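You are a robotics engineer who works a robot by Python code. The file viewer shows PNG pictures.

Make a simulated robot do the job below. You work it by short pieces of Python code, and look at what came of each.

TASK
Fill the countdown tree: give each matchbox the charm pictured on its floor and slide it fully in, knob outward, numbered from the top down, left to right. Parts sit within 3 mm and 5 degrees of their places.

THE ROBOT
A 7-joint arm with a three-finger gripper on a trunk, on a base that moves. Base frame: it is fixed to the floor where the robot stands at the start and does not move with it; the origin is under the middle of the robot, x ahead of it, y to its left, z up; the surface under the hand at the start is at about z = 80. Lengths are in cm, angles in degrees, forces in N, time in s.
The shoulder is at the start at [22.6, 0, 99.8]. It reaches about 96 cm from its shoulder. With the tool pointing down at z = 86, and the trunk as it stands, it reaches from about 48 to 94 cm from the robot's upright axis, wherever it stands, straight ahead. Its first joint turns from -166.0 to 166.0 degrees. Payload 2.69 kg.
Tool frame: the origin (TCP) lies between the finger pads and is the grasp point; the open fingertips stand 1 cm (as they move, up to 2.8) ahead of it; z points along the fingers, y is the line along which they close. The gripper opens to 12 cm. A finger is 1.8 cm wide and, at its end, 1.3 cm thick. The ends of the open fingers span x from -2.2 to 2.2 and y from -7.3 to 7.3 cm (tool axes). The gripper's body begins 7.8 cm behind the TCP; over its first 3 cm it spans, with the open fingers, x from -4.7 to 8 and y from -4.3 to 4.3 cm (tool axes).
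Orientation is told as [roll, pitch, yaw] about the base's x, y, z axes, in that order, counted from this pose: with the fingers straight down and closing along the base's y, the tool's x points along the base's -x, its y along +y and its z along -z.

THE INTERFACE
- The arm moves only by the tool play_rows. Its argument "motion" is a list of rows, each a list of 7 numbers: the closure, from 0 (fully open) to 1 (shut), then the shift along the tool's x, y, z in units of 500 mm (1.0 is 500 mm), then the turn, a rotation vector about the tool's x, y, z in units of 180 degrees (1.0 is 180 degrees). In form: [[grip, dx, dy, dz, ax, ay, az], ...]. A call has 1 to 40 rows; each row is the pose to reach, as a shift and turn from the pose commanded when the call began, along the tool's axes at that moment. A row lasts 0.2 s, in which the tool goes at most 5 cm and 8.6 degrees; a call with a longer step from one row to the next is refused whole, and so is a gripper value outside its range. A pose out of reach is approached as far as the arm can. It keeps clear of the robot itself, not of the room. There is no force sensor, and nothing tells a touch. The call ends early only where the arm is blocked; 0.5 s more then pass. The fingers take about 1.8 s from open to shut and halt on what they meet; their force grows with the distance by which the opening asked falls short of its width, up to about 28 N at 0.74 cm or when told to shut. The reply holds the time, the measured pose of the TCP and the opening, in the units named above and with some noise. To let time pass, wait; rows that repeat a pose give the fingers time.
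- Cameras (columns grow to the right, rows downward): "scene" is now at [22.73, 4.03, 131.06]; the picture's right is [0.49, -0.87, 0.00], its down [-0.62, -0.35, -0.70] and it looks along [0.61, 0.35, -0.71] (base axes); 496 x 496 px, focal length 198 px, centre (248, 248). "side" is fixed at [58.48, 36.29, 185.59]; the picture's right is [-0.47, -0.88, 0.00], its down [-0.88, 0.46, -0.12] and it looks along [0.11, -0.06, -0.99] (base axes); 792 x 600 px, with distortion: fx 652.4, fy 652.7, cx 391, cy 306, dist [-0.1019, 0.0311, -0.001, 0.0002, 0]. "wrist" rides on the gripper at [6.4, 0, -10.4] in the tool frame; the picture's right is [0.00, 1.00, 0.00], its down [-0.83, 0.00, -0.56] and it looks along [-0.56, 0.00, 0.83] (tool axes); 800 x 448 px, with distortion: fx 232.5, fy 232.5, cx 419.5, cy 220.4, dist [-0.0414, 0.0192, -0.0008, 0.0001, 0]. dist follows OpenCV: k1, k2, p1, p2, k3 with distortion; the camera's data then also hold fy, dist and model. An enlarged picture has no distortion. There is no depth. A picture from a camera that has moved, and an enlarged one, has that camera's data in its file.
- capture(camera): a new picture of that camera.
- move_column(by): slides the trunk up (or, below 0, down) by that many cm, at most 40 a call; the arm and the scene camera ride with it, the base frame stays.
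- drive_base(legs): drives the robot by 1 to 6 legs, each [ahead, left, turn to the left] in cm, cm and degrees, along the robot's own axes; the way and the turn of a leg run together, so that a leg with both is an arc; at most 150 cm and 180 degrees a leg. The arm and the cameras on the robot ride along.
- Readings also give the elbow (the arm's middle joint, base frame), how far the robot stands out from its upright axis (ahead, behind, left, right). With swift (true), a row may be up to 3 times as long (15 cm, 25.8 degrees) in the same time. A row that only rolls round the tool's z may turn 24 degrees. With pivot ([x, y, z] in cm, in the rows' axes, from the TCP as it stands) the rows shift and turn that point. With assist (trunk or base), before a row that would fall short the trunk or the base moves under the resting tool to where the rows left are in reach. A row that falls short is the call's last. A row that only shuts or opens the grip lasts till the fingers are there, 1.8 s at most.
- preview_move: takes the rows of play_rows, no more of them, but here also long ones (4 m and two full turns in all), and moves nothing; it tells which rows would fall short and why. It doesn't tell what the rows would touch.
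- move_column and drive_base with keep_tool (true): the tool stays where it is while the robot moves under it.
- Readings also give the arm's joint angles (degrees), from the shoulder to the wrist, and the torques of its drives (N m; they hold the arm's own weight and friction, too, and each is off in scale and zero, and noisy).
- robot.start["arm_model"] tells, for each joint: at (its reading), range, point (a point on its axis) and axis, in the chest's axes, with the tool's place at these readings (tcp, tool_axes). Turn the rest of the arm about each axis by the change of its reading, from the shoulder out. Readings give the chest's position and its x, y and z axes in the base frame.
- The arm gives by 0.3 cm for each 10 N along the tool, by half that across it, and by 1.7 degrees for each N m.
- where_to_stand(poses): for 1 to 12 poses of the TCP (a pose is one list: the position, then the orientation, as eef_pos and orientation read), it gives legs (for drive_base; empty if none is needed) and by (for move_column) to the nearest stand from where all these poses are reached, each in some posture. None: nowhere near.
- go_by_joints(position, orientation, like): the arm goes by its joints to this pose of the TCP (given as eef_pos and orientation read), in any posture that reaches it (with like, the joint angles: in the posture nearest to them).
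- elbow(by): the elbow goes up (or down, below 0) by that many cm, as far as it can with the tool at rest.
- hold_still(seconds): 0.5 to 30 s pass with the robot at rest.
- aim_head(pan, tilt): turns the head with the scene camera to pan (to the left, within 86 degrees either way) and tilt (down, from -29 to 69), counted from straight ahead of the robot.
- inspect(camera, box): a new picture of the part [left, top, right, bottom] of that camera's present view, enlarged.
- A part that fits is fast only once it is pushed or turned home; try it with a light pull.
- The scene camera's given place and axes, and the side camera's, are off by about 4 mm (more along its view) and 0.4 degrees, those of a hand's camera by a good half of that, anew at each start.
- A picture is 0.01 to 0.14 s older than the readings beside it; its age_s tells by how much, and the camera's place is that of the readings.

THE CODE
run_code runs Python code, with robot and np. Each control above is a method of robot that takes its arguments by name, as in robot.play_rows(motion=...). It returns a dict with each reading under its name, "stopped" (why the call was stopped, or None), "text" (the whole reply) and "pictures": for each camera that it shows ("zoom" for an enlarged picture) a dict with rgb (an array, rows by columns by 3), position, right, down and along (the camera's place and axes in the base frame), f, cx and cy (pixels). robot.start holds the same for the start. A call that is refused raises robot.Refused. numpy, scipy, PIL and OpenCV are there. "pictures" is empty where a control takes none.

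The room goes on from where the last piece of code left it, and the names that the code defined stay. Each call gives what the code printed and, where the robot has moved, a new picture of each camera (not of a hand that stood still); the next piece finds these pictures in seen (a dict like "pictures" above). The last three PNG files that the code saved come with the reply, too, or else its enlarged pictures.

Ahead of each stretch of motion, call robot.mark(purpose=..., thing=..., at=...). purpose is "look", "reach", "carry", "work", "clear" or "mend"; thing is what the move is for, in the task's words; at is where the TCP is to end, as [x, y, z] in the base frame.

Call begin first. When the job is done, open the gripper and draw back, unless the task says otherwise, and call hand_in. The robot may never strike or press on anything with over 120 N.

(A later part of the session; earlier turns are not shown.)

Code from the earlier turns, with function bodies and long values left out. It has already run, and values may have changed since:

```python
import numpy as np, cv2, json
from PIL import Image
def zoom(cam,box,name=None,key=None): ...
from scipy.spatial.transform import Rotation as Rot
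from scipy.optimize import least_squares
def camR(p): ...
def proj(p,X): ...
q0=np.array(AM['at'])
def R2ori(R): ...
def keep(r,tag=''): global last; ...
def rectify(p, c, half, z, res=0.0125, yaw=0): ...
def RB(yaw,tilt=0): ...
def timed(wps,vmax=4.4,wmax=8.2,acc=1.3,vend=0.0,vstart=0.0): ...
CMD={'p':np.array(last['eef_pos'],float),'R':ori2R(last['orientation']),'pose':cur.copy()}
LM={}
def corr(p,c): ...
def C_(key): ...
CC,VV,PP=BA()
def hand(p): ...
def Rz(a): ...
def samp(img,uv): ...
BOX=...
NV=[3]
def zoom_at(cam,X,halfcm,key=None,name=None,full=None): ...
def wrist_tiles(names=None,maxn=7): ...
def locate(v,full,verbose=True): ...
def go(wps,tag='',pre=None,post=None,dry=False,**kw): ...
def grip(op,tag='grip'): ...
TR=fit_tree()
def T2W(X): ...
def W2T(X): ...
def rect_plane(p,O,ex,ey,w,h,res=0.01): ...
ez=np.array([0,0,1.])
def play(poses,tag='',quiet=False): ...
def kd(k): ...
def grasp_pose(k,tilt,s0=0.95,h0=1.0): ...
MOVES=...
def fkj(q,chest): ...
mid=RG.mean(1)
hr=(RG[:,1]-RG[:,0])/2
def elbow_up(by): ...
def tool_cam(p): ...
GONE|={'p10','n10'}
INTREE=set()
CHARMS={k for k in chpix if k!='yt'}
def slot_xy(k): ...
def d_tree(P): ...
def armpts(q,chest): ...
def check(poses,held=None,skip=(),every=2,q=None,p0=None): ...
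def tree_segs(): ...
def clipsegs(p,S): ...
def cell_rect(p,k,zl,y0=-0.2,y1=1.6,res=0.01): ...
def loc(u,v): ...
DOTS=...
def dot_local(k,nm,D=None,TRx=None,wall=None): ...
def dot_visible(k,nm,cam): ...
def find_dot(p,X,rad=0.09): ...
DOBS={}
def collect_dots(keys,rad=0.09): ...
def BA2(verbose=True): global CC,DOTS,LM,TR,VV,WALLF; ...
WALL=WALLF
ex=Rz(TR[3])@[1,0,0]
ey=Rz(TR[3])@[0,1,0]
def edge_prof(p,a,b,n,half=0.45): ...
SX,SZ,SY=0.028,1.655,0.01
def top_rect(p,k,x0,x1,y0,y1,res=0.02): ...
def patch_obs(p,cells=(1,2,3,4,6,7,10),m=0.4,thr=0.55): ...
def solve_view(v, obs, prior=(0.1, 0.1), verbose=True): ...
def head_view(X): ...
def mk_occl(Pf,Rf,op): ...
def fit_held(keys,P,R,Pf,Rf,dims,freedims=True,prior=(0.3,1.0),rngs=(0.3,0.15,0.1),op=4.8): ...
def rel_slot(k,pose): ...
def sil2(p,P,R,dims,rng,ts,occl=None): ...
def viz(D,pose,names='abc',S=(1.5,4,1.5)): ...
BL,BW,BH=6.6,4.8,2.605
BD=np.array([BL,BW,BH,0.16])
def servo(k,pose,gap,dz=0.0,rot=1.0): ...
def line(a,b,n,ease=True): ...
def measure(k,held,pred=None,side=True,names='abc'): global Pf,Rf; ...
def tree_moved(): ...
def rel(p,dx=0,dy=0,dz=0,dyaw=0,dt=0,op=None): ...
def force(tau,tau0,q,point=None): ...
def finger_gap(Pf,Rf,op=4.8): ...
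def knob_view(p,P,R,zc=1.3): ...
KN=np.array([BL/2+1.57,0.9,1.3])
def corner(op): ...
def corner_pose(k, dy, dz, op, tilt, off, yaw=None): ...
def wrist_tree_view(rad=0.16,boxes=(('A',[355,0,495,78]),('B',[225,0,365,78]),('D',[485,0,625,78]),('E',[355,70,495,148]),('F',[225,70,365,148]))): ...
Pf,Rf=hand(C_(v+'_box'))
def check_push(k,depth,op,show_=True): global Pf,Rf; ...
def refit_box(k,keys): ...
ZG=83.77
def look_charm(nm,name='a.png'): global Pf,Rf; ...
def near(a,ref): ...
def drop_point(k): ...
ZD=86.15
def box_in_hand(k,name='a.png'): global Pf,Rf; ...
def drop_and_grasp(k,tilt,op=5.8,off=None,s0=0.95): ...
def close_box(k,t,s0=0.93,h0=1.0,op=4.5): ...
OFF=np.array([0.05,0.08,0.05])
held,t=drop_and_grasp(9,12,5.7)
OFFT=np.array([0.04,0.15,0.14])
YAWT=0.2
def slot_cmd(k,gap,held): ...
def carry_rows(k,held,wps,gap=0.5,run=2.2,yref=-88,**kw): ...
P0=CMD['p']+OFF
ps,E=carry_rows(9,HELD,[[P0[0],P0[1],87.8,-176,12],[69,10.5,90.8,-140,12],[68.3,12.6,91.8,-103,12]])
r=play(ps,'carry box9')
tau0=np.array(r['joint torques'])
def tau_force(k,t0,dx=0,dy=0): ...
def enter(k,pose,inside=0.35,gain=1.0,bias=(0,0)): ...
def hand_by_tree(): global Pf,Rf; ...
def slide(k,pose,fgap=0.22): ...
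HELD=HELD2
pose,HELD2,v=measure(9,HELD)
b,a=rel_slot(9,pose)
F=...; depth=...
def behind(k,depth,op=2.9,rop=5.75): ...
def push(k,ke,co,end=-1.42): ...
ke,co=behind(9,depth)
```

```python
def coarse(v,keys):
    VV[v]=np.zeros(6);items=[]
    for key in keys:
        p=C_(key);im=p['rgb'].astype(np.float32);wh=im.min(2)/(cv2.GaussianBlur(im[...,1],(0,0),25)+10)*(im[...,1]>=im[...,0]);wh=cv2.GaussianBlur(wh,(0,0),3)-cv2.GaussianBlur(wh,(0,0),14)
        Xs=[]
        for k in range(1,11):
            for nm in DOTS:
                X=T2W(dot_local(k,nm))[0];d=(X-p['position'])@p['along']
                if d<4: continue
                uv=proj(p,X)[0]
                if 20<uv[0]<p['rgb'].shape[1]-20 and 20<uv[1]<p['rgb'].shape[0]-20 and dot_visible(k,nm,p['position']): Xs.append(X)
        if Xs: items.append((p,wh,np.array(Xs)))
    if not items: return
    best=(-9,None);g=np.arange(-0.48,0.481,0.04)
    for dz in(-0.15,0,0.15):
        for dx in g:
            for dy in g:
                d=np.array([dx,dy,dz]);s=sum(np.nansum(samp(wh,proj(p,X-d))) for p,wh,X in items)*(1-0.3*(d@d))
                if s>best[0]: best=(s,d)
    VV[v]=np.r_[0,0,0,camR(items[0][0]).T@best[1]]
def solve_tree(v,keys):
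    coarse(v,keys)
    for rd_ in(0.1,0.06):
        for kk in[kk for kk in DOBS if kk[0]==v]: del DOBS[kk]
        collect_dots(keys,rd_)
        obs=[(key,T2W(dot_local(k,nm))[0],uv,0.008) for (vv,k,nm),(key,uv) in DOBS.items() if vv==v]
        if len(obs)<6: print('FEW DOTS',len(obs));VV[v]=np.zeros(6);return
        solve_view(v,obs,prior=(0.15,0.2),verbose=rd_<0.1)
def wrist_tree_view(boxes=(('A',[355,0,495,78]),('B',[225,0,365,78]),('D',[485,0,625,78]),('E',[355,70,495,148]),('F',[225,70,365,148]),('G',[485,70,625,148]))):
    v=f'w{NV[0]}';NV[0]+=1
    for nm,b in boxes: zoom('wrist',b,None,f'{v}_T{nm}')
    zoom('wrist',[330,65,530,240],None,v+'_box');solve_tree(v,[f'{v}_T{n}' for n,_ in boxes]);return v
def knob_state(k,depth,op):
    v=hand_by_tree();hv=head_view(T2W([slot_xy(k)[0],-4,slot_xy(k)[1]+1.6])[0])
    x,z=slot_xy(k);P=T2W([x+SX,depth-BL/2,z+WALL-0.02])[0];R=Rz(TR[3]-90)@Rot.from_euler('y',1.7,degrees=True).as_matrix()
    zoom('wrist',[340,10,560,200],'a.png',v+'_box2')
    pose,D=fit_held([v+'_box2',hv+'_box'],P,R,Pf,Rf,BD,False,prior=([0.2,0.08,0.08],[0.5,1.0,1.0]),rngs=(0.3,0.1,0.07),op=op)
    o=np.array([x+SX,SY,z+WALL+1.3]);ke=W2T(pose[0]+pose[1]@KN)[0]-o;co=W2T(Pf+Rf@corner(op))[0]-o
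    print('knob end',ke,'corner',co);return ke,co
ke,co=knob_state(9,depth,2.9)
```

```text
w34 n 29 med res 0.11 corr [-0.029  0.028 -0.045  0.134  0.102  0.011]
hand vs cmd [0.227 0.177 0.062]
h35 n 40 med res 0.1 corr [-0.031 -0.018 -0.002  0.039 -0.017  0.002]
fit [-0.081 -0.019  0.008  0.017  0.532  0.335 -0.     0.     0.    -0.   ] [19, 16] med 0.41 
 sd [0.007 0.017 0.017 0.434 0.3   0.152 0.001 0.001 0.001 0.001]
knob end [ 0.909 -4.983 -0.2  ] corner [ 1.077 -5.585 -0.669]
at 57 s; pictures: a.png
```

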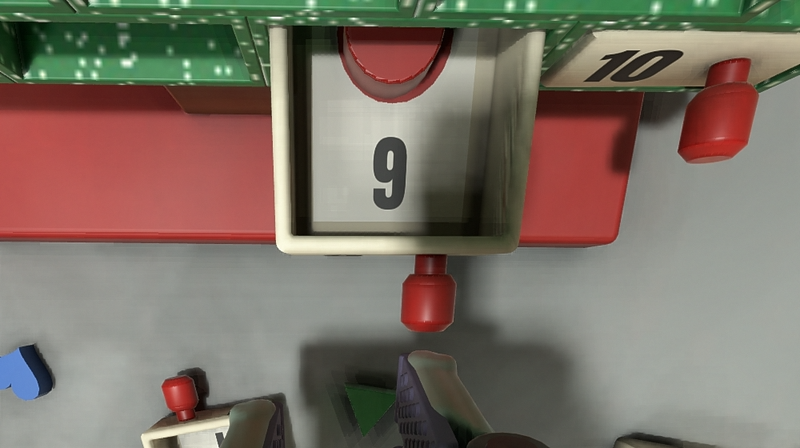

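```python
OFFP=np.array([0.03,0.15,0.06])
def push(k,ke,co,end=-1.48):
    p0=CMD['pose'].copy();t0=np.array(last['joint torques']);x,z=slot_xy(k);o=np.array([x+SX,SY,z+WALL+1.3])
    cn=W2T(CMD['p']+OFFP+CMD['R']@corner(p0[5]))[0]-o;print('nominal corner',cn)
    gap=ke[1]-cn[1];tot=end-cn[1]
    assert 0.05<gap<1.0 and abs(co[0]-ke[0])<0.35 and -0.75<co[2]-ke[2]<-0.15 and abs(cn[1]-co[1])<0.2
    rise=np.clip(-ke[2],0.1,0.25)+0.05;dx=ke[0]-cn[0]
    ys_=[gap*0.55,gap+0.2,gap+0.85,gap+1.7,tot-0.85,tot-0.35,tot-0.1,tot];zs=[0,0.25,0.8,1,1,1,1,1]
    robot.mark(purpose='work',thing='matchbox %d: push home'%k,at=[float(x) for x in p0[:3]+tot*ey])
    play([rel(p0,dx,y,rise*z) for i,(y,z) in enumerate(zip(ys_,zs))],'push%d'%k)
    tau_force(k,t0,0.9,-1.5);hand_by_tree()
    print('corner',W2T(Pf+Rf@corner(p0[5]))[0]-o);tree_moved()
def behind(k,depth,op=2.9,rop=5.75):
    yk=-(BL-depth)-1.57;p0=CMD['pose'].copy();pb=corner_pose(k,yk-0.55,-0.62,op,p0[4],np.array([0.03,0.17,0.08]),p0[3])
    back=(pb[:3]-p0[:3])@ey;dzb=pb[2]-p0[2]
    rows=[rel(p0,op=rop),rel(p0,0.0,back*0.15,0,op=rop),rel(p0,0.0,back*0.5,dzb*0.3,op=rop),rel(p0,0.0,back*0.85,dzb*0.7,op=rop),rel(p0,-0.2,back,dzb,op=rop),rel(pb,0.45,op=4.2),rel(pb,0.1),pb]
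    robot.mark(purpose='work',thing='matchbox %d: finger behind its knob'%k,at=[float(x) for x in pb[:3]])
    play(rows,'behind%d'%k);INTREE.add(k);return knob_state(k,depth,op)
push(9,ke,co)
zoom_at('scene',T2W([slot_xy(9)[0],-2,1.6]),2,name='b.png');
# outlines of the remaining charms, for the grips
L=[]
for nm in('gs','bh','rs','gt','ys','rh'):
    im,X,Y=rectify(C_('s_'+nm),LM[nm],1.5,81.53,0.01);im=im.copy();cv2.putText(im,nm,(3,20),0,0.7,(255,255,255),2);L.append(im);print(nm,LM[nm])
Image.fromarray(np.vstack([np.hstack(L[:3]),np.hstack(L[3:])])).save('c.png')
```

```text
nominal corner [ 0.868 -5.611 -0.69 ]
{'stopped': None, 'clock': 58.4, 'eef_pos': [66.77, 20.28, 91.0], 'orientation': [0.2, 12.5, -87.7], 'opening': 2.85, 'joint angles': [71.9, 99.4, -79.3, 114.9, -67.9, 87.0, -47.5], 'elbow': [38.68, -7.68, 109.41], 'chest position': [14.64, 25.14, 103.19]}
push9 rows 8 err [ 0.138  0.058 -0.046] [-0.023 -0.196 -0.144] open 2.85
force [-0.9 -1.4  1.2]
FEW DOTS 0
hand vs cmd [0.138 0.001 0.097]
corner [ 1.018 -1.628 -0.391]
tree shift px (near, top, far; 1 px = 0.023 cm) [([-0.2, 0.3], 0.99), ([-0.2, 0.3], 0.99), ([-0.3, 0.4], 0.99)]
gs [77.114 52.959 81.088]
bh [54.869 16.889 81.088]
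rs [61.611 58.93  81.088]
gt [68.315 16.255 81.088]
ys [86.593 13.852 81.088]
rh [65.451 61.218 81.088]
at 58 s; pictures: scene, wrist, side, b.png, c.png
```

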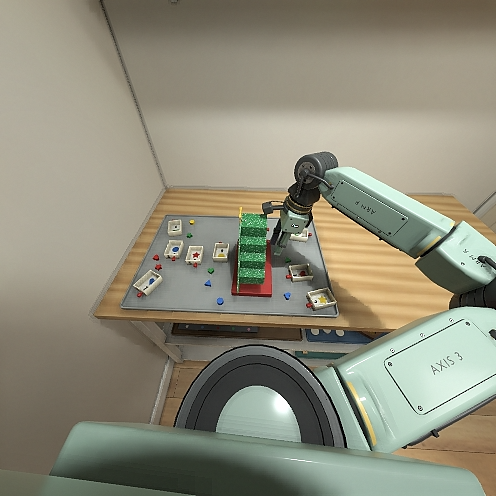

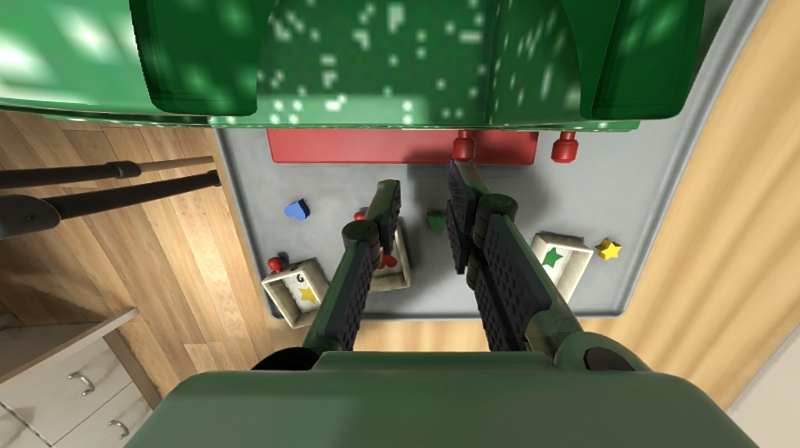

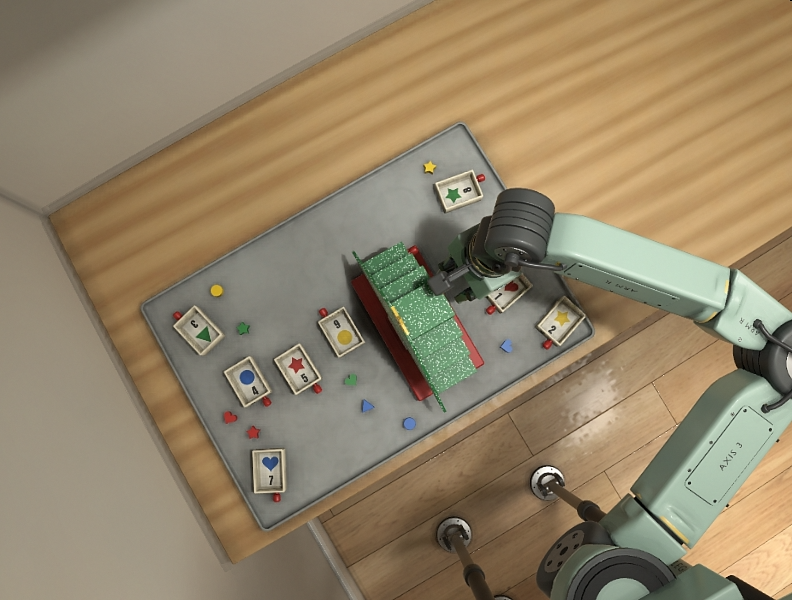

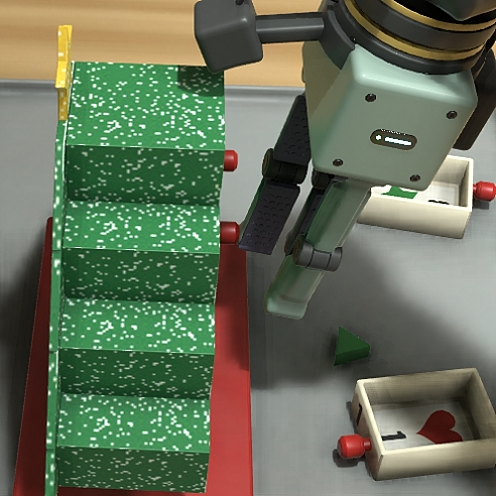

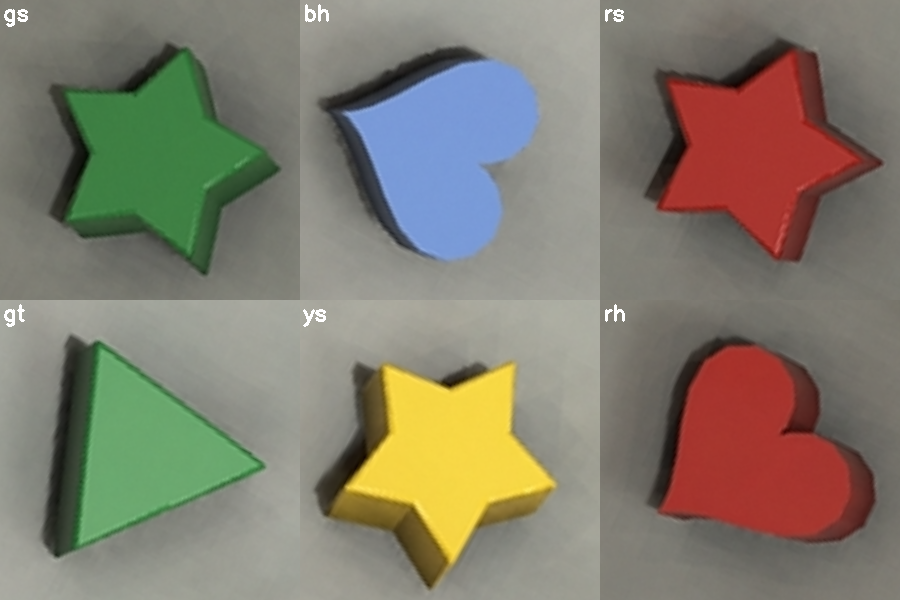

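```python
real=[m for m in MOVES if len(m[2])>3]
print([m[0] for m in real])
def sim3(poses,q,chest,pull,w=np.ones(7),p0=None,mode=0):
    out=[];q=np.array(q,float);prev=p0
    for p in poses:
        R=RB(p[3],p[4]);step=1.0
        if mode==1: step=min(1,max(np.linalg.norm(p[:3]-prev[:3])/2,np.linalg.norm(p[3:5]-prev[3:5])/4))
        prev=p
        for it in range(3):
            J,P,Q,_,_=fkj(q,chest);e=np.r_[p[:3]-P,np.degrees(cv2.Rodrigues(R@Q.T)[0].ravel())]
            Ji=w[:,None]*np.linalg.pinv(J*w);q=q+Ji@e
            if it==0: q=q+(np.eye(7)-Ji@J)@pull(q)*step
        out.append(q.copy())
    return np.array(out)
mods=dict(start=(lambda x:(lambda q:x[0]*(q0-q)),[0.05]),lim3=(lambda x:(lambda q:x[0]*100*((mid-q)/hr)**3),[0.05]),
 mid=(lambda x:(lambda q:x[0]*(mid-q)),[0.03]),
 edge=(lambda x:(lambda q:-x[0]*np.sign(q-mid)*np.maximum(0,np.abs(q-mid)-(hr-x[1]))),[0.2,25]),
 edgef=(lambda x:(lambda q:-x[0]*np.sign(q-mid)*np.maximum(0,np.abs(q-mid)-hr*x[1])),[0.2,0.75]))
FITS={}
for mode in(0,1):
    for nm,(pf,x0) in mods.items():
        f=lambda x:np.array([sim3(m[2],m[3],m[5],pf(x),p0=m[1],mode=mode)[-1][1]-m[4][1] for m in real])
        s=least_squares(f,x0,max_nfev=15);FITS[(nm,mode)]=s.x;print(nm,mode,s.x,round(np.sqrt(np.mean(s.fun**2)),2),np.round(s.fun,1))
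```

```text
['m1', 'm2', 'carry yt', 'to box10', 'carry box10', 'probe10', 'probe10b', 'insert10', 'behind10', 'push10a', 'push10b', 'to rc', 'carry rc', 'to box9', 'carry box9', 'enter9', 'slide9', 'behind9', 'push9']
start 0 [0.072] 1.74 [ 1.3 -0.8  1.4 -1.1  5.6  0.  -0.1 -0.1 -0.4 -0.   0.1 -1.  -3.3 -1.2  0.9  1.2  1.   1.4  1.6]
lim3 0 [0.04] 1.67 [ 0.7  2.7  2.3 -0.8 -0.2 -1.2 -1.  -1.3 -1.7 -0.9 -1.1 -0.7 -3.9 -3.  -2.1 -0.5 -0.6 -0.3 -0.6]
mid 0 [0.021] 2.07 [ 0.4  4.4  5.7 -1.  -2.5 -1.4 -1.2 -1.4 -2.  -1.  -1.1 -0.7 -1.2 -0.1 -1.9 -1.1 -1.  -1.1 -1.4]
edge 0 [ 1.057 16.901] 0.78 [-3.   0.3  1.  -0.  -0.  -0.2 -0.3 -0.3 -0.6 -0.1 -0.   0.  -0.5 -0.6 -0.5 -0.  -0.1  0.1 -0. ]
edgef 0 [0.352 0.773] 1.12 [ 0.7  2.5  0.1 -0.1  1.5 -0.2 -0.3 -0.3 -0.6 -0.1 -0.   0.9 -2.3 -2.8 -0.6 -0.  -0.1  0.1 -0. ]
start 1 [0.101] 1.65 [ 0.8 -0.2  0.2 -0.8  5.7 -0.2 -0.3 -0.2 -0.5 -0.1  0.  -1.1 -3.7 -0.8  0.9  0.1  0.4  1.   0.6]
lim3 1 [0.051] 1.55 [ 0.2  3.5  1.5 -0.6 -0.9 -0.3 -0.4 -0.6 -1.2 -0.3 -0.3 -0.7 -4.2 -2.1 -2.3 -0.1 -0.3 -0.2 -0.2]
mid 1 [0.024] 2.01 [ 0.5  5.1  5.5 -0.6 -3.5 -0.3 -0.4 -0.6 -1.3 -0.3 -0.3 -0.7 -1.3 -0.  -1.6 -0.1 -0.4 -0.6 -0.4]
edge 1 [ 1.832 16.176] 0.81 [-3.2  0.1  0.9 -0.   0.7 -0.2 -0.3 -0.3 -0.6 -0.1 -0.   0.  -0.2 -0.1 -0.3 -0.  -0.1  0.1 -0. ]
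edgef 1 [0.341 0.76 ] 1.13 [ 0.9  3.  -0.4  0.1  1.3 -0.2 -0.3 -0.4 -0.6 -0.1 -0.1  1.1 -2.4 -2.1 -0.4  0.  -0.   0.5  0.1]
at 58 s; pictures: none, as the robot has not moved
```

```python
def pullf(q): return -1.0*np.sign(q-mid)*np.maximum(0,np.abs(q-mid)-(hr-17))
p=zoom('wrist',[440,120,590,190],'a.png');pc=corr(p,CC['w'])
im=rect_plane(pc,T2W([2,0.5,WALL+1.3])[0],ex,-ey,9,2.6);Image.fromarray(im).save('a.png')
OFF=np.array([0.12,0.15,0.12])
def star_pick(cx,cy,ang): a=np.radians(ang);return np.array([cx+0.107*np.cos(a),cy+0.107*np.sin(a)]),ang+90
c,yw=star_pick(77.08,52.91,127.3);yw=near(yw,-140);p0=CMD['pose'].copy();P0=p0[:3]+OFF
wp=[[*(P0-2.0*ey+[0,0,0.6]),p0[3],12,2.9],[71.5,15.5,99,-93,9,2.9],[76,25,105.5,-108,4,2.9],[77.5,41,103.5,-130,0,2.9],[c[0],c[1]-0.5,95,yw,0,2.9],[c[0],c[1],92,yw,0,2.9]]
ps=go(wp,dry=True,acc=1.2);Q=check(ps,every=1)
```

```text
0 [ 66.6  19.6  91.2 -87.6  12.4   2.9] q [ 73  99 -79 115 -68  88 -49] tree -0.1 items 6.1 mat 7.5 arm 11.5 wall 44
1 [ 66.7  18.   91.8 -87.6  11.9   2.9] q [ 74 100 -78 113 -67  89 -51] tree 1.0 items 6.0 mat 7.9 arm 12.8 wall 45
2 [ 68.   16.5  94.1 -88.8  10.9   2.9] q [ 73 102 -77 109 -66  91 -52] tree 2.8 items 7.1 mat 9.4 arm 15.4 wall 46
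3 [ 70.3  15.5  97.3 -91.4   9.7   2.9] q [ 70 105 -76 102 -65  94 -52] tree 5.5 items 10.0 mat 12.2 arm 19.0 wall 47
4 [ 72.6  16.2 100.8 -95.7   7.9   2.9] q [ 66 108 -75  96 -64  97 -48] tree 6.8 items 13.7 mat 15.6 arm 21.7 wall 46
5 [  74.3   19.3  103.4 -100.4    6.2    2.9] q [ 60 111 -74  92 -64  99 -41] tree 5.1 items 16.3 mat 18.7 arm 21.9 wall 43
6 [  75.5   23.1  105.1 -105.6    4.6    2.9] q [ 53 113 -74  88 -64 101 -32] tree 5.0 items 18.7 mat 20.9 arm 21.4 wall 39
7 [  76.3   27.4  105.3 -111.8    3.1    2.9] q [ 47 114 -76  87 -65 102 -22] tree 5.6 items 20.6 mat 21.9 arm 20.3 wall 34
8 [  76.8   31.8  104.9 -118.     1.7    2.9] q [ 40 114 -77  85 -66 102 -12] tree 5.0 items 19.5 mat 21.7 arm 18.6 wall 30
9 [  77.2   36.1  104.3 -123.9    0.6    2.9] q [ 34 114 -79  82 -67 103  -3] tree 5.7 items 18.6 mat 21.1 arm 16.4 wall 26
10 [  77.4   40.4  103.5 -129.5    0.     2.9] q [ 27 113 -81  80 -68 102   6] tree 7.8 items 17.9 mat 20.3 arm 14.1 wall 22
11 [  77.3   44.5  102.  -134.5    0.     2.9] q [ 22 112 -82  78 -69 101  14] tree 9.8 items 16.8 mat 18.8 arm 12.1 wall 18
12 [  77.1   48.3   99.8 -138.9    0.     2.9] q [ 17 111 -84  77 -71 100  21] tree 12.2 items 14.6 mat 16.6 arm 9.6 wall 15
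13 [  76.9   51.3   96.9 -142.     0.     2.9] q [ 14 108 -86  76 -73  98  27] tree 14.8 items 11.4 mat 13.7 arm 7.4 wall 12
14 [  76.9   52.5   94.2 -142.7    0.     2.9] q [ 12 107 -88  77 -74  95  28] tree 16.6 items 8.6 mat 11.1 arm 5.7 wall 11
15 [  76.9   52.8   92.5 -142.7    0.     2.9] q [ 12 105 -89  78 -75  94  29] tree 16.5 items 6.8 mat 9.3 arm 4.6 wall 11
16 [  76.9   52.8   91.9 -142.7    0.     2.9] q [ 12 105 -90  78 -76  93  29] tree 16.3 items 6.2 mat 8.7 arm 4.2 wall 11
min [-0.087  6.01   7.5    4.241]
at 58 s; pictures: a.png
```

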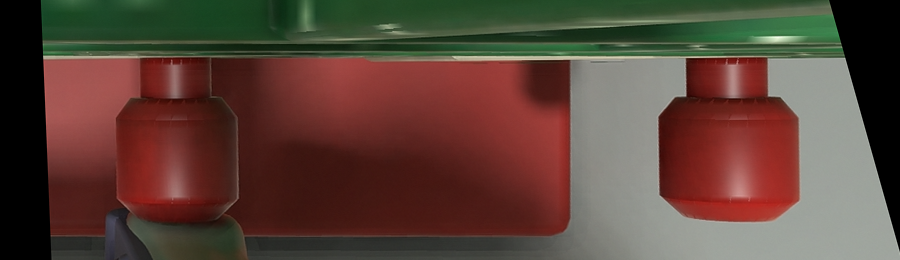

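```python
robot.mark(purpose='reach',thing='green star charm',at=[float(c[0]),float(c[1]),ZG])
r=play(ps,'hover gs')
def descend(c,yw,op,z=None,skip=(),tilt=0,lift=True,name=None):
    global OFF
    if lift: elbow_up(10)
    v,full=wrist_tiles(maxn=4);Pf,Rf=locate(v,full)
    o=Pf-CMD['p'];OFF=0.5*o+0.5*np.array([0.12,0.15,0.12]);print('OFF',OFF)
    E=np.r_[np.array([c[0],c[1],ZG if z is None else z])-OFF,yw,tilt,op];p0=CMD['pose']
    ps=np.array([p0+t*(E-p0) for t in(0.13,0.42,0.72,0.91,0.98,1.0)]);ps[2:,:2]=E[:2]
    Q=check(ps,skip=skip,every=9);assert min(d_tree(armpts(q,np.array([14.66,25.15,103.15]))).min() for q in Q)>1.0
    play(ps,'down');print('arm clearance',d_tree(armpts(np.array(last['joint angles']),np.array([14.66,25.15,103.15]))).min())
descend(c,yw,2.9,skip=('gs',))
look_charm('gs')
```

```text
{'stopped': None, 'clock': 62.2, 'eef_pos': [76.93, 53.06, 92.1], 'orientation': [-0.1, 0.3, -142.9], 'opening': 2.85, 'joint angles': [11.7, 109.5, -95.2, 77.9, -70.1, 89.0, 27.9], 'elbow': [58.53, 21.73, 114.99], 'chest position': [14.64, 25.15, 103.17]}
hover gs rows 17 err [0.035 0.215 0.22 ] [ 0.261 -0.178 -0.2  ] open 2.85
{'stopped': None, 'clock': 63.2, 'eef_pos': [76.91, 53.07, 92.07], 'orientation': [-0.2, 0.3, -142.9], 'opening': 2.85, 'joint angles': [7.5, 123.4, -115.0, 77.8, -51.2, 76.5, 20.8], 'elbow': [55.72, 24.41, 121.68], 'chest position': [14.6, 25.18, 103.11]}
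w37 ['n3', 'p3', 'yc', 'gs', 'p4', 'n4'] rms 0.73 
  hand [76.909 52.966 92.088] [  -0.12     0.524 -142.809] vs given [ 0.008 -0.14  -0.079] vs cmd [0.014 0.121 0.208] [ 0.413 -0.345 -0.109]
OFF [0.067 0.135 0.164]
0 [  76.9   52.8   90.8 -142.7    0.     2.9] q [   9  121 -112   79  -55   77   22] tree 15.9 items 5.2 mat 7.7 arm 9.5 wall 11
5 [  76.9   52.9   83.6 -142.7    0.     2.9] q [  10  110 -109   81  -67   76   27] tree 14.7 items 1.3 mat 0.5 arm 3.2 wall 11
min [14.653  1.313  0.455  3.17 ]
{'stopped': None, 'clock': 64.6, 'eef_pos': [77.25, 52.97, 83.59], 'orientation': [0.1, 0.2, -142.7], 'opening': 2.85, 'joint angles': [9.3, 111.5, -110.7, 80.5, -64.6, 74.6, 26.5], 'elbow': [58.68, 22.99, 115.25], 'chest position': [14.73, 25.1, 103.15]}
down rows 6 err [ 0.302  0.11  -0.016] [ 0.042 -0.22  -0.   ] open 2.85
arm clearance 3.688183840977299
w38 ['n3', 'p3', 'yc', 'gs'] rms 0.68 
  hand [77.154 53.012 83.597] [  -0.118    0.55  -142.753] vs given [ 0.104 -0.14  -0.001] vs cmd [ 0.206  0.152 -0.009] [ 0.427 -0.366 -0.052]
charm centre in tool axes [-0.089  0.023  2.508] tip z 80.78193708158062
at 65 s; pictures: scene, wrist, side, a.png
```

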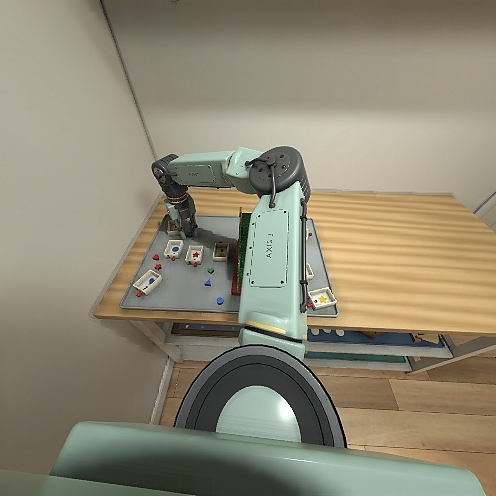

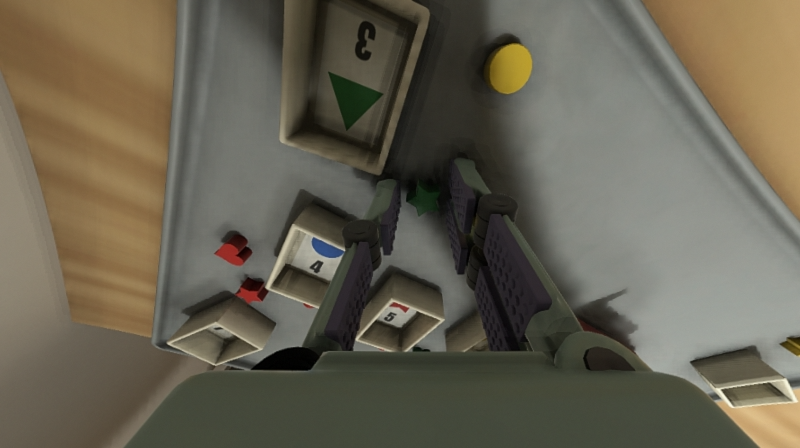

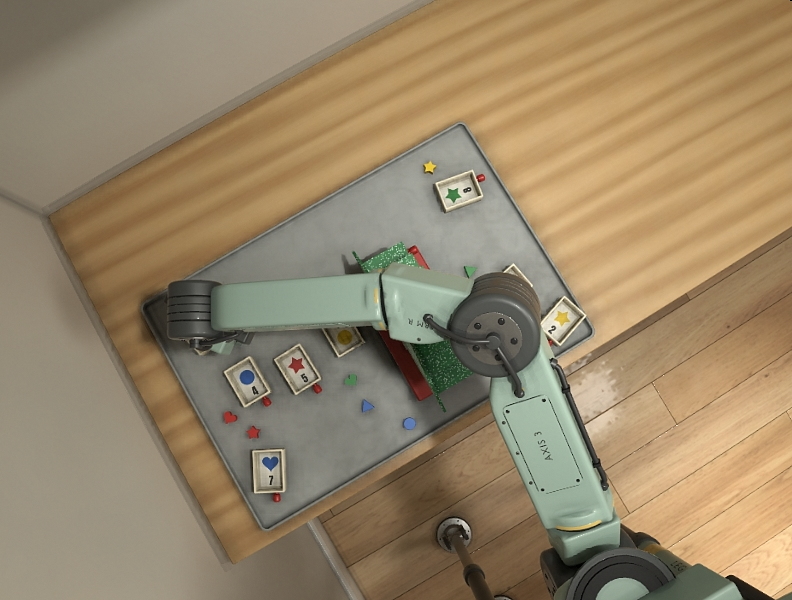

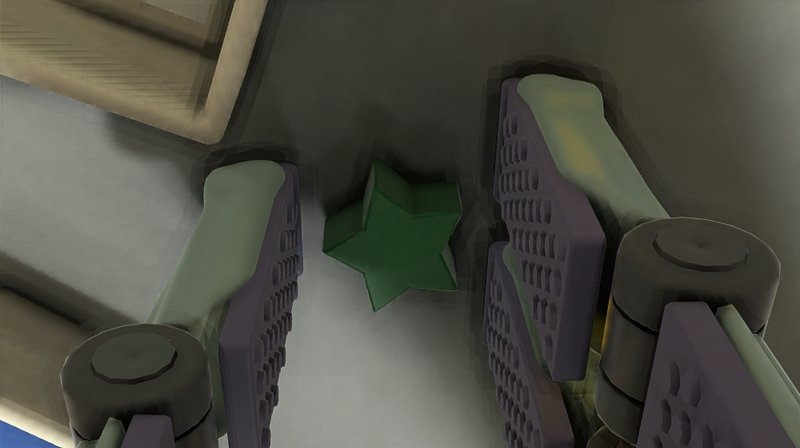

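```python
def safe(ps,held=None,skip=(),tree=2.0,arm=2.0,first=2,every=5,last_=0):
    import io,contextlib
    Q=check(ps,held,skip,every=every);ch=np.array([14.66,25.15,103.15])
    a=min(d_tree(armpts(q,ch)).min() for q in Q);assert a>arm,a
    assert np.abs(Q[:,6]).max()<170;return Q
g=1.55;r=grip(g);assert 1.75<r['opening']<2.3
GONE.add('gs');CHARMS.discard('gs');OFF=np.array([0.1,0.12,0.08])
d=drop_point(8);y8=near(BOX[8][2],-100);P0=CMD['p']+OFF
wp=[[P0[0]+0.05,P0[1]-0.1,87,-142,0,g],[78.7,47,96,-135,0,g],[81,32,99.5,-118,0,g],[81,18,93.5,-102,0,g],[d[0],d[1]+0.15,87.8,y8,0,g],[d[0],d[1],ZD,y8,0,g]]
ps=go(wp,dry=True,acc=1.2);Q=safe(ps,every=3)
robot.mark(purpose='carry',thing='green star charm to matchbox 8',at=[float(d[0]),float(d[1]),ZD])
r=play(ps,'carry gs')
zoom('wrist',[330,110,510,270],'a.png');
```

```text
{'stopped': None, 'clock': 65.7, 'eef_pos': [77.25, 52.96, 83.61], 'orientation': [0.1, 0.2, -142.7], 'opening': 2.07, 'joint angles': [9.3, 111.6, -110.7, 80.5, -64.6, 74.6, 26.5], 'elbow': [58.68, 22.99, 115.25], 'chest position': [14.72, 25.1, 103.15]}
grip rows 1 err [0.302 0.1   0.004] [ 0.042 -0.22  -0.   ] open 2.07
0 [  76.9   52.9   84.1 -142.6    0.     1.6] q [  10  111 -109   81  -65   76   27] tree 15.2 items 1.3 mat 0.7 arm 3.8 wall 11
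3 [  77.6   50.9   91.9 -139.4    0.     1.6] q [  14  113 -100   79  -65   86   22] tree 15.0 items 4.8 mat 7.0 arm 7.3 wall 12
6 [  79.9   40.7   98.2 -128.     0.     1.6] q [ 26 112 -88  78 -69  96   2] tree 7.9 items 12.9 mat 14.4 arm 12.0 wall 20
9 [  80.9   28.4   98.9 -113.9    0.     1.6] q [ 39 109 -83  80 -72 100 -22] tree 4.9 items 15.8 mat 15.7 arm 15.4 wall 31
12 [  80.9   17.3   93.  -101.5    0.     1.6] q [ 51 103 -85  84 -78  97 -44] tree 5.1 items 7.2 mat 9.8 arm 15.6 wall 42
15 [ 80.7  12.8  86.6 -97.6   0.    1.6] q [ 55  98 -88  85 -82  92 -52] tree 6.9 items 0.8 mat 3.4 arm 14.1 wall 48
16 [ 80.7  12.8  86.1 -97.6   0.    1.6] q [ 55  97 -89  85 -83  92 -52] tree 6.5 items 0.3 mat 2.9 arm 13.9 wall 49
min [4.386 0.26  0.673 3.779]
{'stopped': None, 'clock': 69.6, 'eef_pos': [80.64, 12.86, 86.06], 'orientation': [0.1, -0.2, -97.5], 'opening': 2.07, 'joint angles': [55.3, 99.9, -91.4, 85.6, -80.2, 89.5, -52.4], 'elbow': [47.48, -1.9, 109.24], 'chest position': [14.59, 25.14, 103.28]}
carry gs rows 17 err [-0.023  0.054 -0.01 ] [-0.211 -0.073  0.066] open 2.07
at 70 s; pictures: scene, wrist, side, a.png
```

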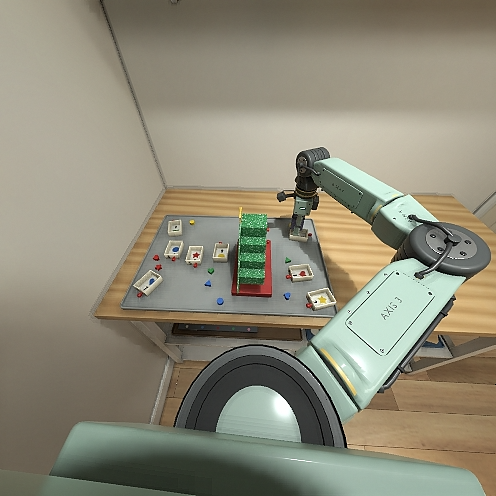

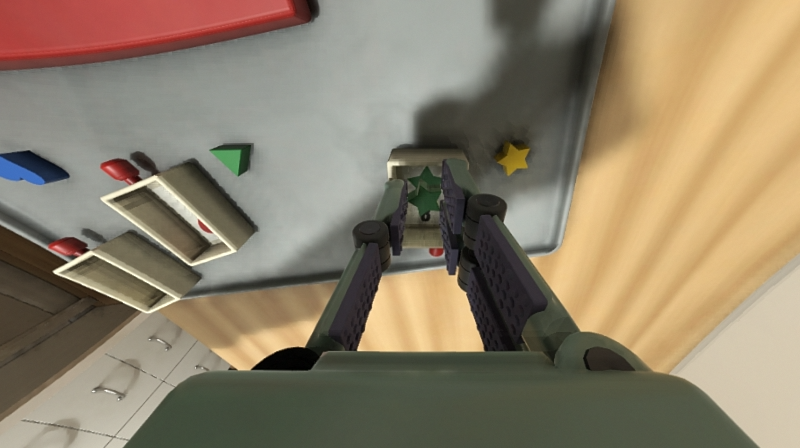

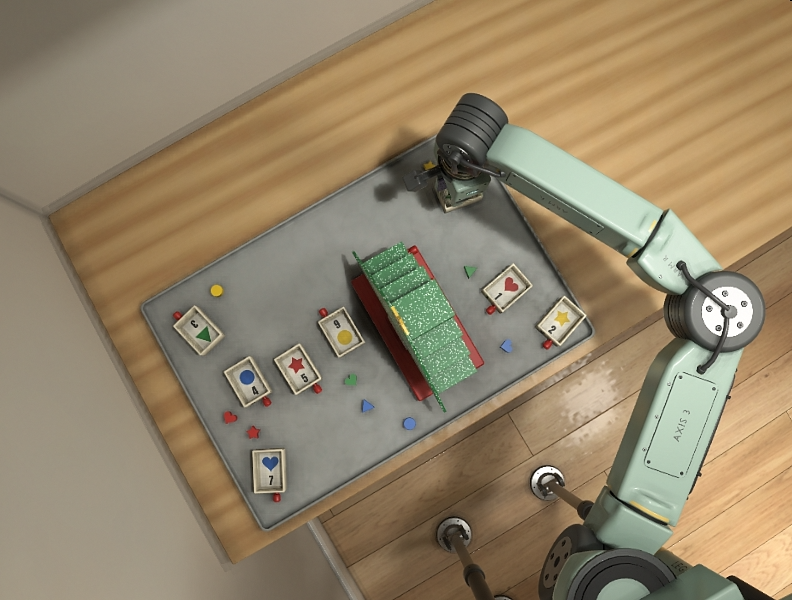

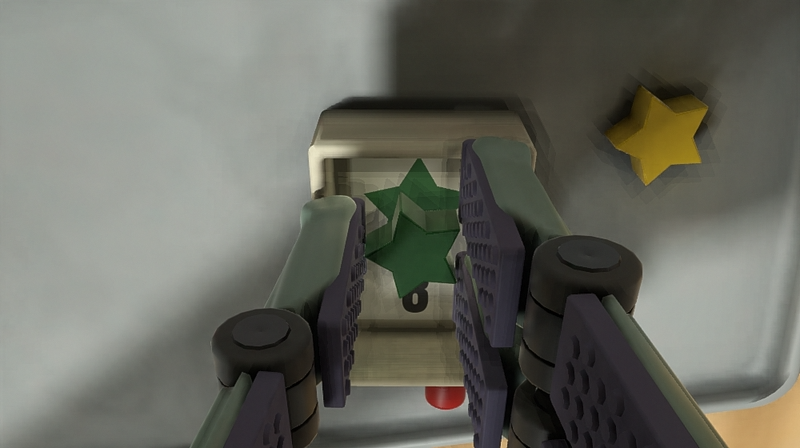

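```python
def soft(ps):
    ps=np.array(ps);m=ps[-1]+0.25*(ps[-2]-ps[-1]);return np.vstack([ps[:-1],m,ps[-1]])
def drop_and_grasp(k,tilt,op=5.8,s0=0.95,lat=0.0):
    robot.mark(purpose='clear',thing='charm in matchbox %d'%k,at=[float(x) for x in CMD['p']])
    grip(op,'release');GONE.add(f'p{k}')
    G=grasp_pose(k,tilt,s0=s0)+Rz(BOX[k][2])@[0,lat,0];yk=near(BOX[k][2],CMD['pose'][3])
    robot.mark(purpose='reach',thing='matchbox %d'%k,at=[float(x) for x in G])
    M=G-0.8*kd(k)+[0,0,1.5]
    ps=soft(go([[*M,yk,tilt*0.75,op],[*G,yk,tilt,op]],dry=True,acc=1.1));safe(ps,skip=(k,),every=9,arm=1.2)
    play(ps,'to box%d'%k);return box_in_hand(k)
OFF=np.array([0.06,0.08,0.06])
held,t=drop_and_grasp(8,13)
```

```text
{'stopped': None, 'clock': 70.5, 'eef_pos': [80.64, 12.86, 86.06], 'orientation': [0.0, -0.2, -97.5], 'opening': 5.79, 'joint angles': [55.3, 99.9, -91.4, 85.6, -80.2, 89.5, -52.4], 'elbow': [47.48, -1.9, 109.24], 'chest position': [14.59, 25.14, 103.28]}
release rows 1 err [-0.023  0.054 -0.01 ] [-0.198  0.026  0.066] open 5.79
0 [ 80.6  12.5  86.1 -97.6   0.7   5.8] q [ 56 100 -91  85 -80  89 -53] tree 6.6 items 2.0 mat 3.0 arm 14.3 wall 49
6 [ 80.2   8.7  84.1 -97.6  13.    5.8] q [ 63  93 -88  82 -75  87 -63] tree 9.7 items 2.3 mat 0.6 arm 19.6 wall 55
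min [ 6.621  2.001  0.599 14.3  ]
{'stopped': None, 'clock': 72.2, 'eef_pos': [80.24, 8.67, 84.22], 'orientation': [0.0, 12.9, -97.5], 'opening': 5.79, 'joint angles': [62.4, 93.3, -88.1, 81.7, -75.6, 86.5, -63.2], 'elbow': [44.28, -5.06, 105.61], 'chest position': [14.6, 25.14, 103.28]}
to box8 rows 7 err [ 0.086 -0.046  0.111] [-0.099  0.013  0.066] open 5.79
w39 ['ys', 'gt'] rms 0.49 
  hand [80.258  8.854 84.214] [ -0.134  13.22  -97.4  ] vs given [-0.043  0.021  0.05 ] vs cmd [0.104 0.137 0.105] [0.235 0.1   0.196]
fit [ 0.002  0.067 -0.073  0.021  0.068 -0.015 -0.     0.    -0.     0.   ] [32] med 0.16 
 sd [0.007 0.007 0.009 0.189 0.205 0.078 0.001 0.001 0.001 0.001]
s0 1.03 lateral -0.04 h0 1.12 held [1.958 0.049 4.35 ] [-179.799   13.151 -179.783]
at 72 s; pictures: scene, wrist, side, a.png
```

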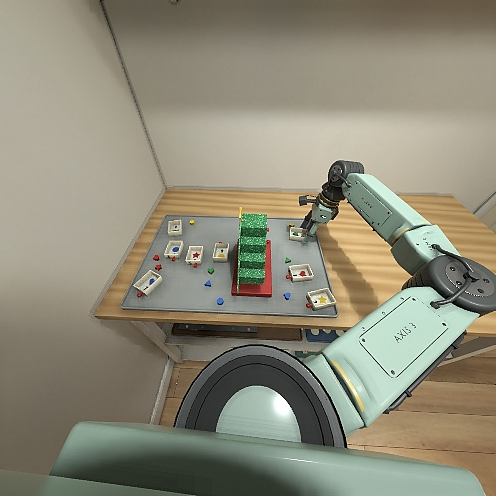

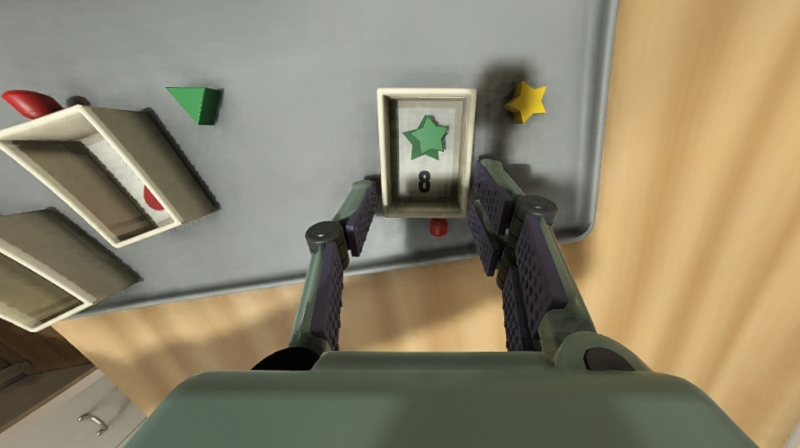

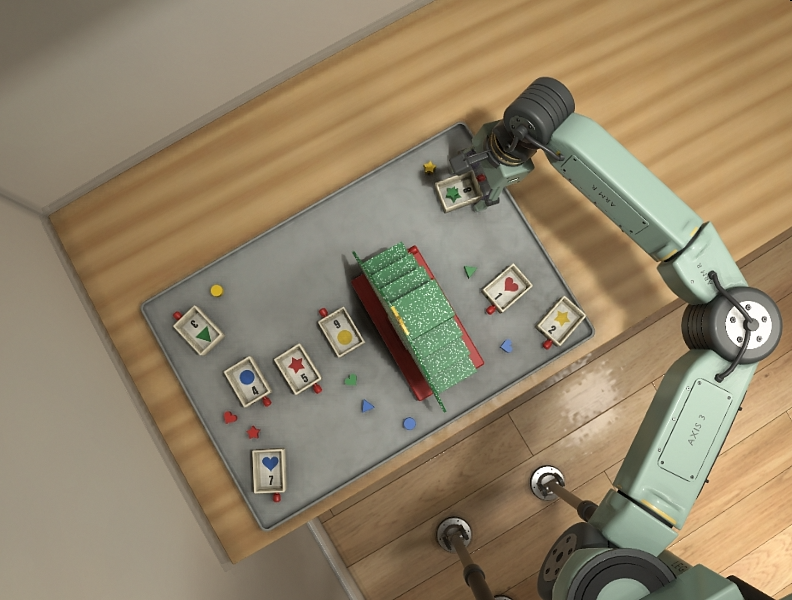

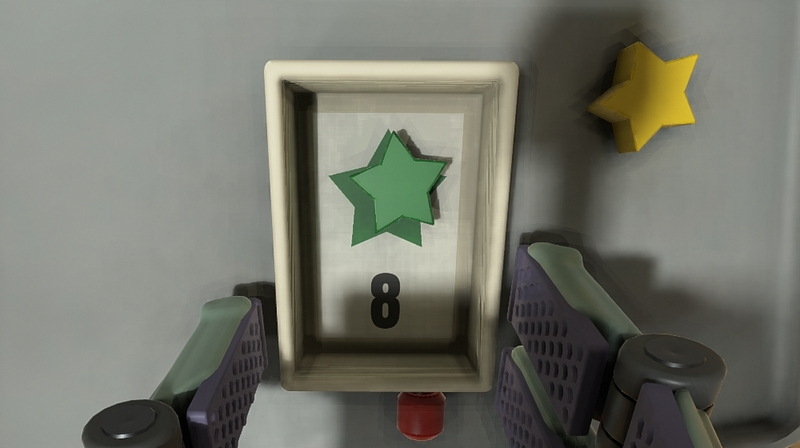

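```python
OFFT=np.array([0.10,0.17,0.08])
def insert(k,held,bias=(0.03,0.02),inside=0.35):
    global pose,depth,tau0,HELD
    tau0=np.array(last['joint torques'])
    pose,HELD,v=measure(k,held);b,a=rel_slot(k,pose)
    assert abs(b[0])<0.3 and abs(b[2])<0.3 and -0.8<b[1]<-0.3 and np.abs(a).max()<1.2 and np.linalg.norm(HELD[0]-held[0])<0.1
    enter(k,pose,inside,bias=bias);F=tau_force(k,tau0)
    pose,H2,v=measure(k,HELD);b,a=rel_slot(k,pose)
    assert b[1]>inside-0.13 and abs(F[1])<2
    depth=slide(k,pose);F=tau_force(k,tau0);print('depth',depth);tree_moved()
HELD=close_box(8,t)
P0=CMD['p']+OFF
ps,E=carry_rows(8,HELD,[[P0[0]-0.1,P0[1]+0.05,87.5,-97,13],[75,10.3,91.2,-94,13],[66,12.3,91.9,-89.5,13]]);Q=safe(ps,HELD,every=3)
robot.mark(purpose='carry',thing='matchbox 8 to its slot',at=[float(x) for x in E[:3]])
r=play(ps,'carry box8')
insert(8,HELD)
```

```text
{'stopped': None, 'clock': 73.8, 'eef_pos': [80.24, 8.66, 84.2], 'orientation': [0.0, 12.9, -97.5], 'opening': 4.79, 'joint angles': [62.4, 93.3, -88.1, 81.7, -75.6, 86.4, -63.2], 'elbow': [44.28, -5.06, 105.61], 'chest position': [14.59, 25.14, 103.28]}
grip box8 rows 1 err [ 0.086 -0.056  0.091] [-0.099  0.013  0.066] open 4.79
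w40 ['ys', 'gt'] rms 0.47 
  hand [80.253  8.84  84.187] [ -0.127  13.213 -97.399] vs given [-0.051  0.018  0.043] vs cmd [0.098 0.123 0.078] [0.227 0.094 0.196]
fit [-0.006  0.016 -0.062  0.021  0.105  0.061 -0.     0.    -0.    -0.   ] [27] med 0.17 
 sd [0.008 0.008 0.01  0.188 0.25  0.105 0.001 0.001 0.001 0.001]
s0 1.00 lateral 0.01 h0 1.09 held [1.99  0.002 4.318] [-179.824   13.108 -179.861]
0 [ 80.2   8.7  84.7 -97.5  13.    4.5] q [ 63  94 -88  82 -75  87 -63] tree 7.6 items 2.1 mat 0.2 arm 19.7 wall 55
3 [ 76.3   9.9  90.8 -94.7  13.    4.5] q [ 67  98 -83  89 -70  91 -61] tree 6.7 items 6.5 mat 5.6 arm 19.9 wall 54
6 [ 64.8  12.7  91.8 -88.9  13.    4.5] q [ 81  98 -78 113 -67  91 -57] tree 4.0 items 5.0 mat 7.6 arm 16.2 wall 51
9 [ 62.4  16.2  91.7 -87.8  13.    4.5] q [ 82  99 -77 120 -66  89 -51] tree 2.0 items 4.9 mat 7.5 arm 13.7 wall 48
12 [ 62.4  17.6  91.7 -87.8  13.    4.5] q [ 80  99 -77 121 -65  88 -49] tree 0.6 items 5.0 mat 7.5 arm 13.0 wall 46
min [ 0.574  2.062  0.167 12.966]
{'stopped': None, 'clock': 76.8, 'eef_pos': [62.44, 17.76, 91.68], 'orientation': [0.2, 12.8, -87.9], 'opening': 4.79, 'joint angles': [80.2, 98.7, -76.6, 121.2, -65.9, 88.2, -48.7], 'elbow': [34.08, -9.22, 109.43], 'chest position': [14.59, 25.14, 103.28]}
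carry box8 rows 13 err [ 0.07   0.155 -0.028] [-0.201 -0.203 -0.112] open 4.79
w41 n 67 med res 0.13 corr [-0.02  -0.012  0.035 -0.041 -0.001  0.049]
hand [62.389 17.787 91.746] [ -0.046  13.1   -87.915] vs cmd [0.02  0.182 0.038]
h42 n 35 med res 0.11 corr [-0.036 -0.012 -0.     0.038 -0.017 -0.001]
fit [ 0.006 -0.005  0.059 -0.075 -1.275 -0.025  0.    -0.     0.    -0.   ] [27, 15] med 0.54 
 sd [0.013 0.015 0.011 0.37  0.447 0.172 0.001 0.001 0.001 0.001]
back centre [-0.088 -0.464 -0.057] front centre [-0.081 -7.062  0.091] angles (pitch up, roll, yaw) [-1.282 -0.027  0.067]
back centre [-0.088 -0.464 -0.057] front centre [-0.081 -7.062  0.091] angles (pitch up, roll, yaw) [-1.282 -0.027  0.067]
Traceback (most recent call last):
  File "code70", line 17, in <module>
    insert(8,HELD)
    ~~~~~~^^^^^^^^
  File "code70", line 7, in insert
    assert abs(b[0])<0.3 and abs(b[2])<0.3 and -0.8<b[1]<-0.3 and np.abs(a).max()<1.2 and np.linalg.norm(HELD[0]-held[0])<0.1
           ^^^^^^^^^^^^^^^^^^^^^^^^^^^^^^^^^^^^^^^^^^^^^^^^^^^^^^^^^^^^^^^^^^^^^^^^^^^^^^^^^^^^^^^^^^^^^^^^^^^^^^^^^^^^^^^^^^
AssertionError
at 77 s; pictures: scene, wrist, side, a.png, b.png
```

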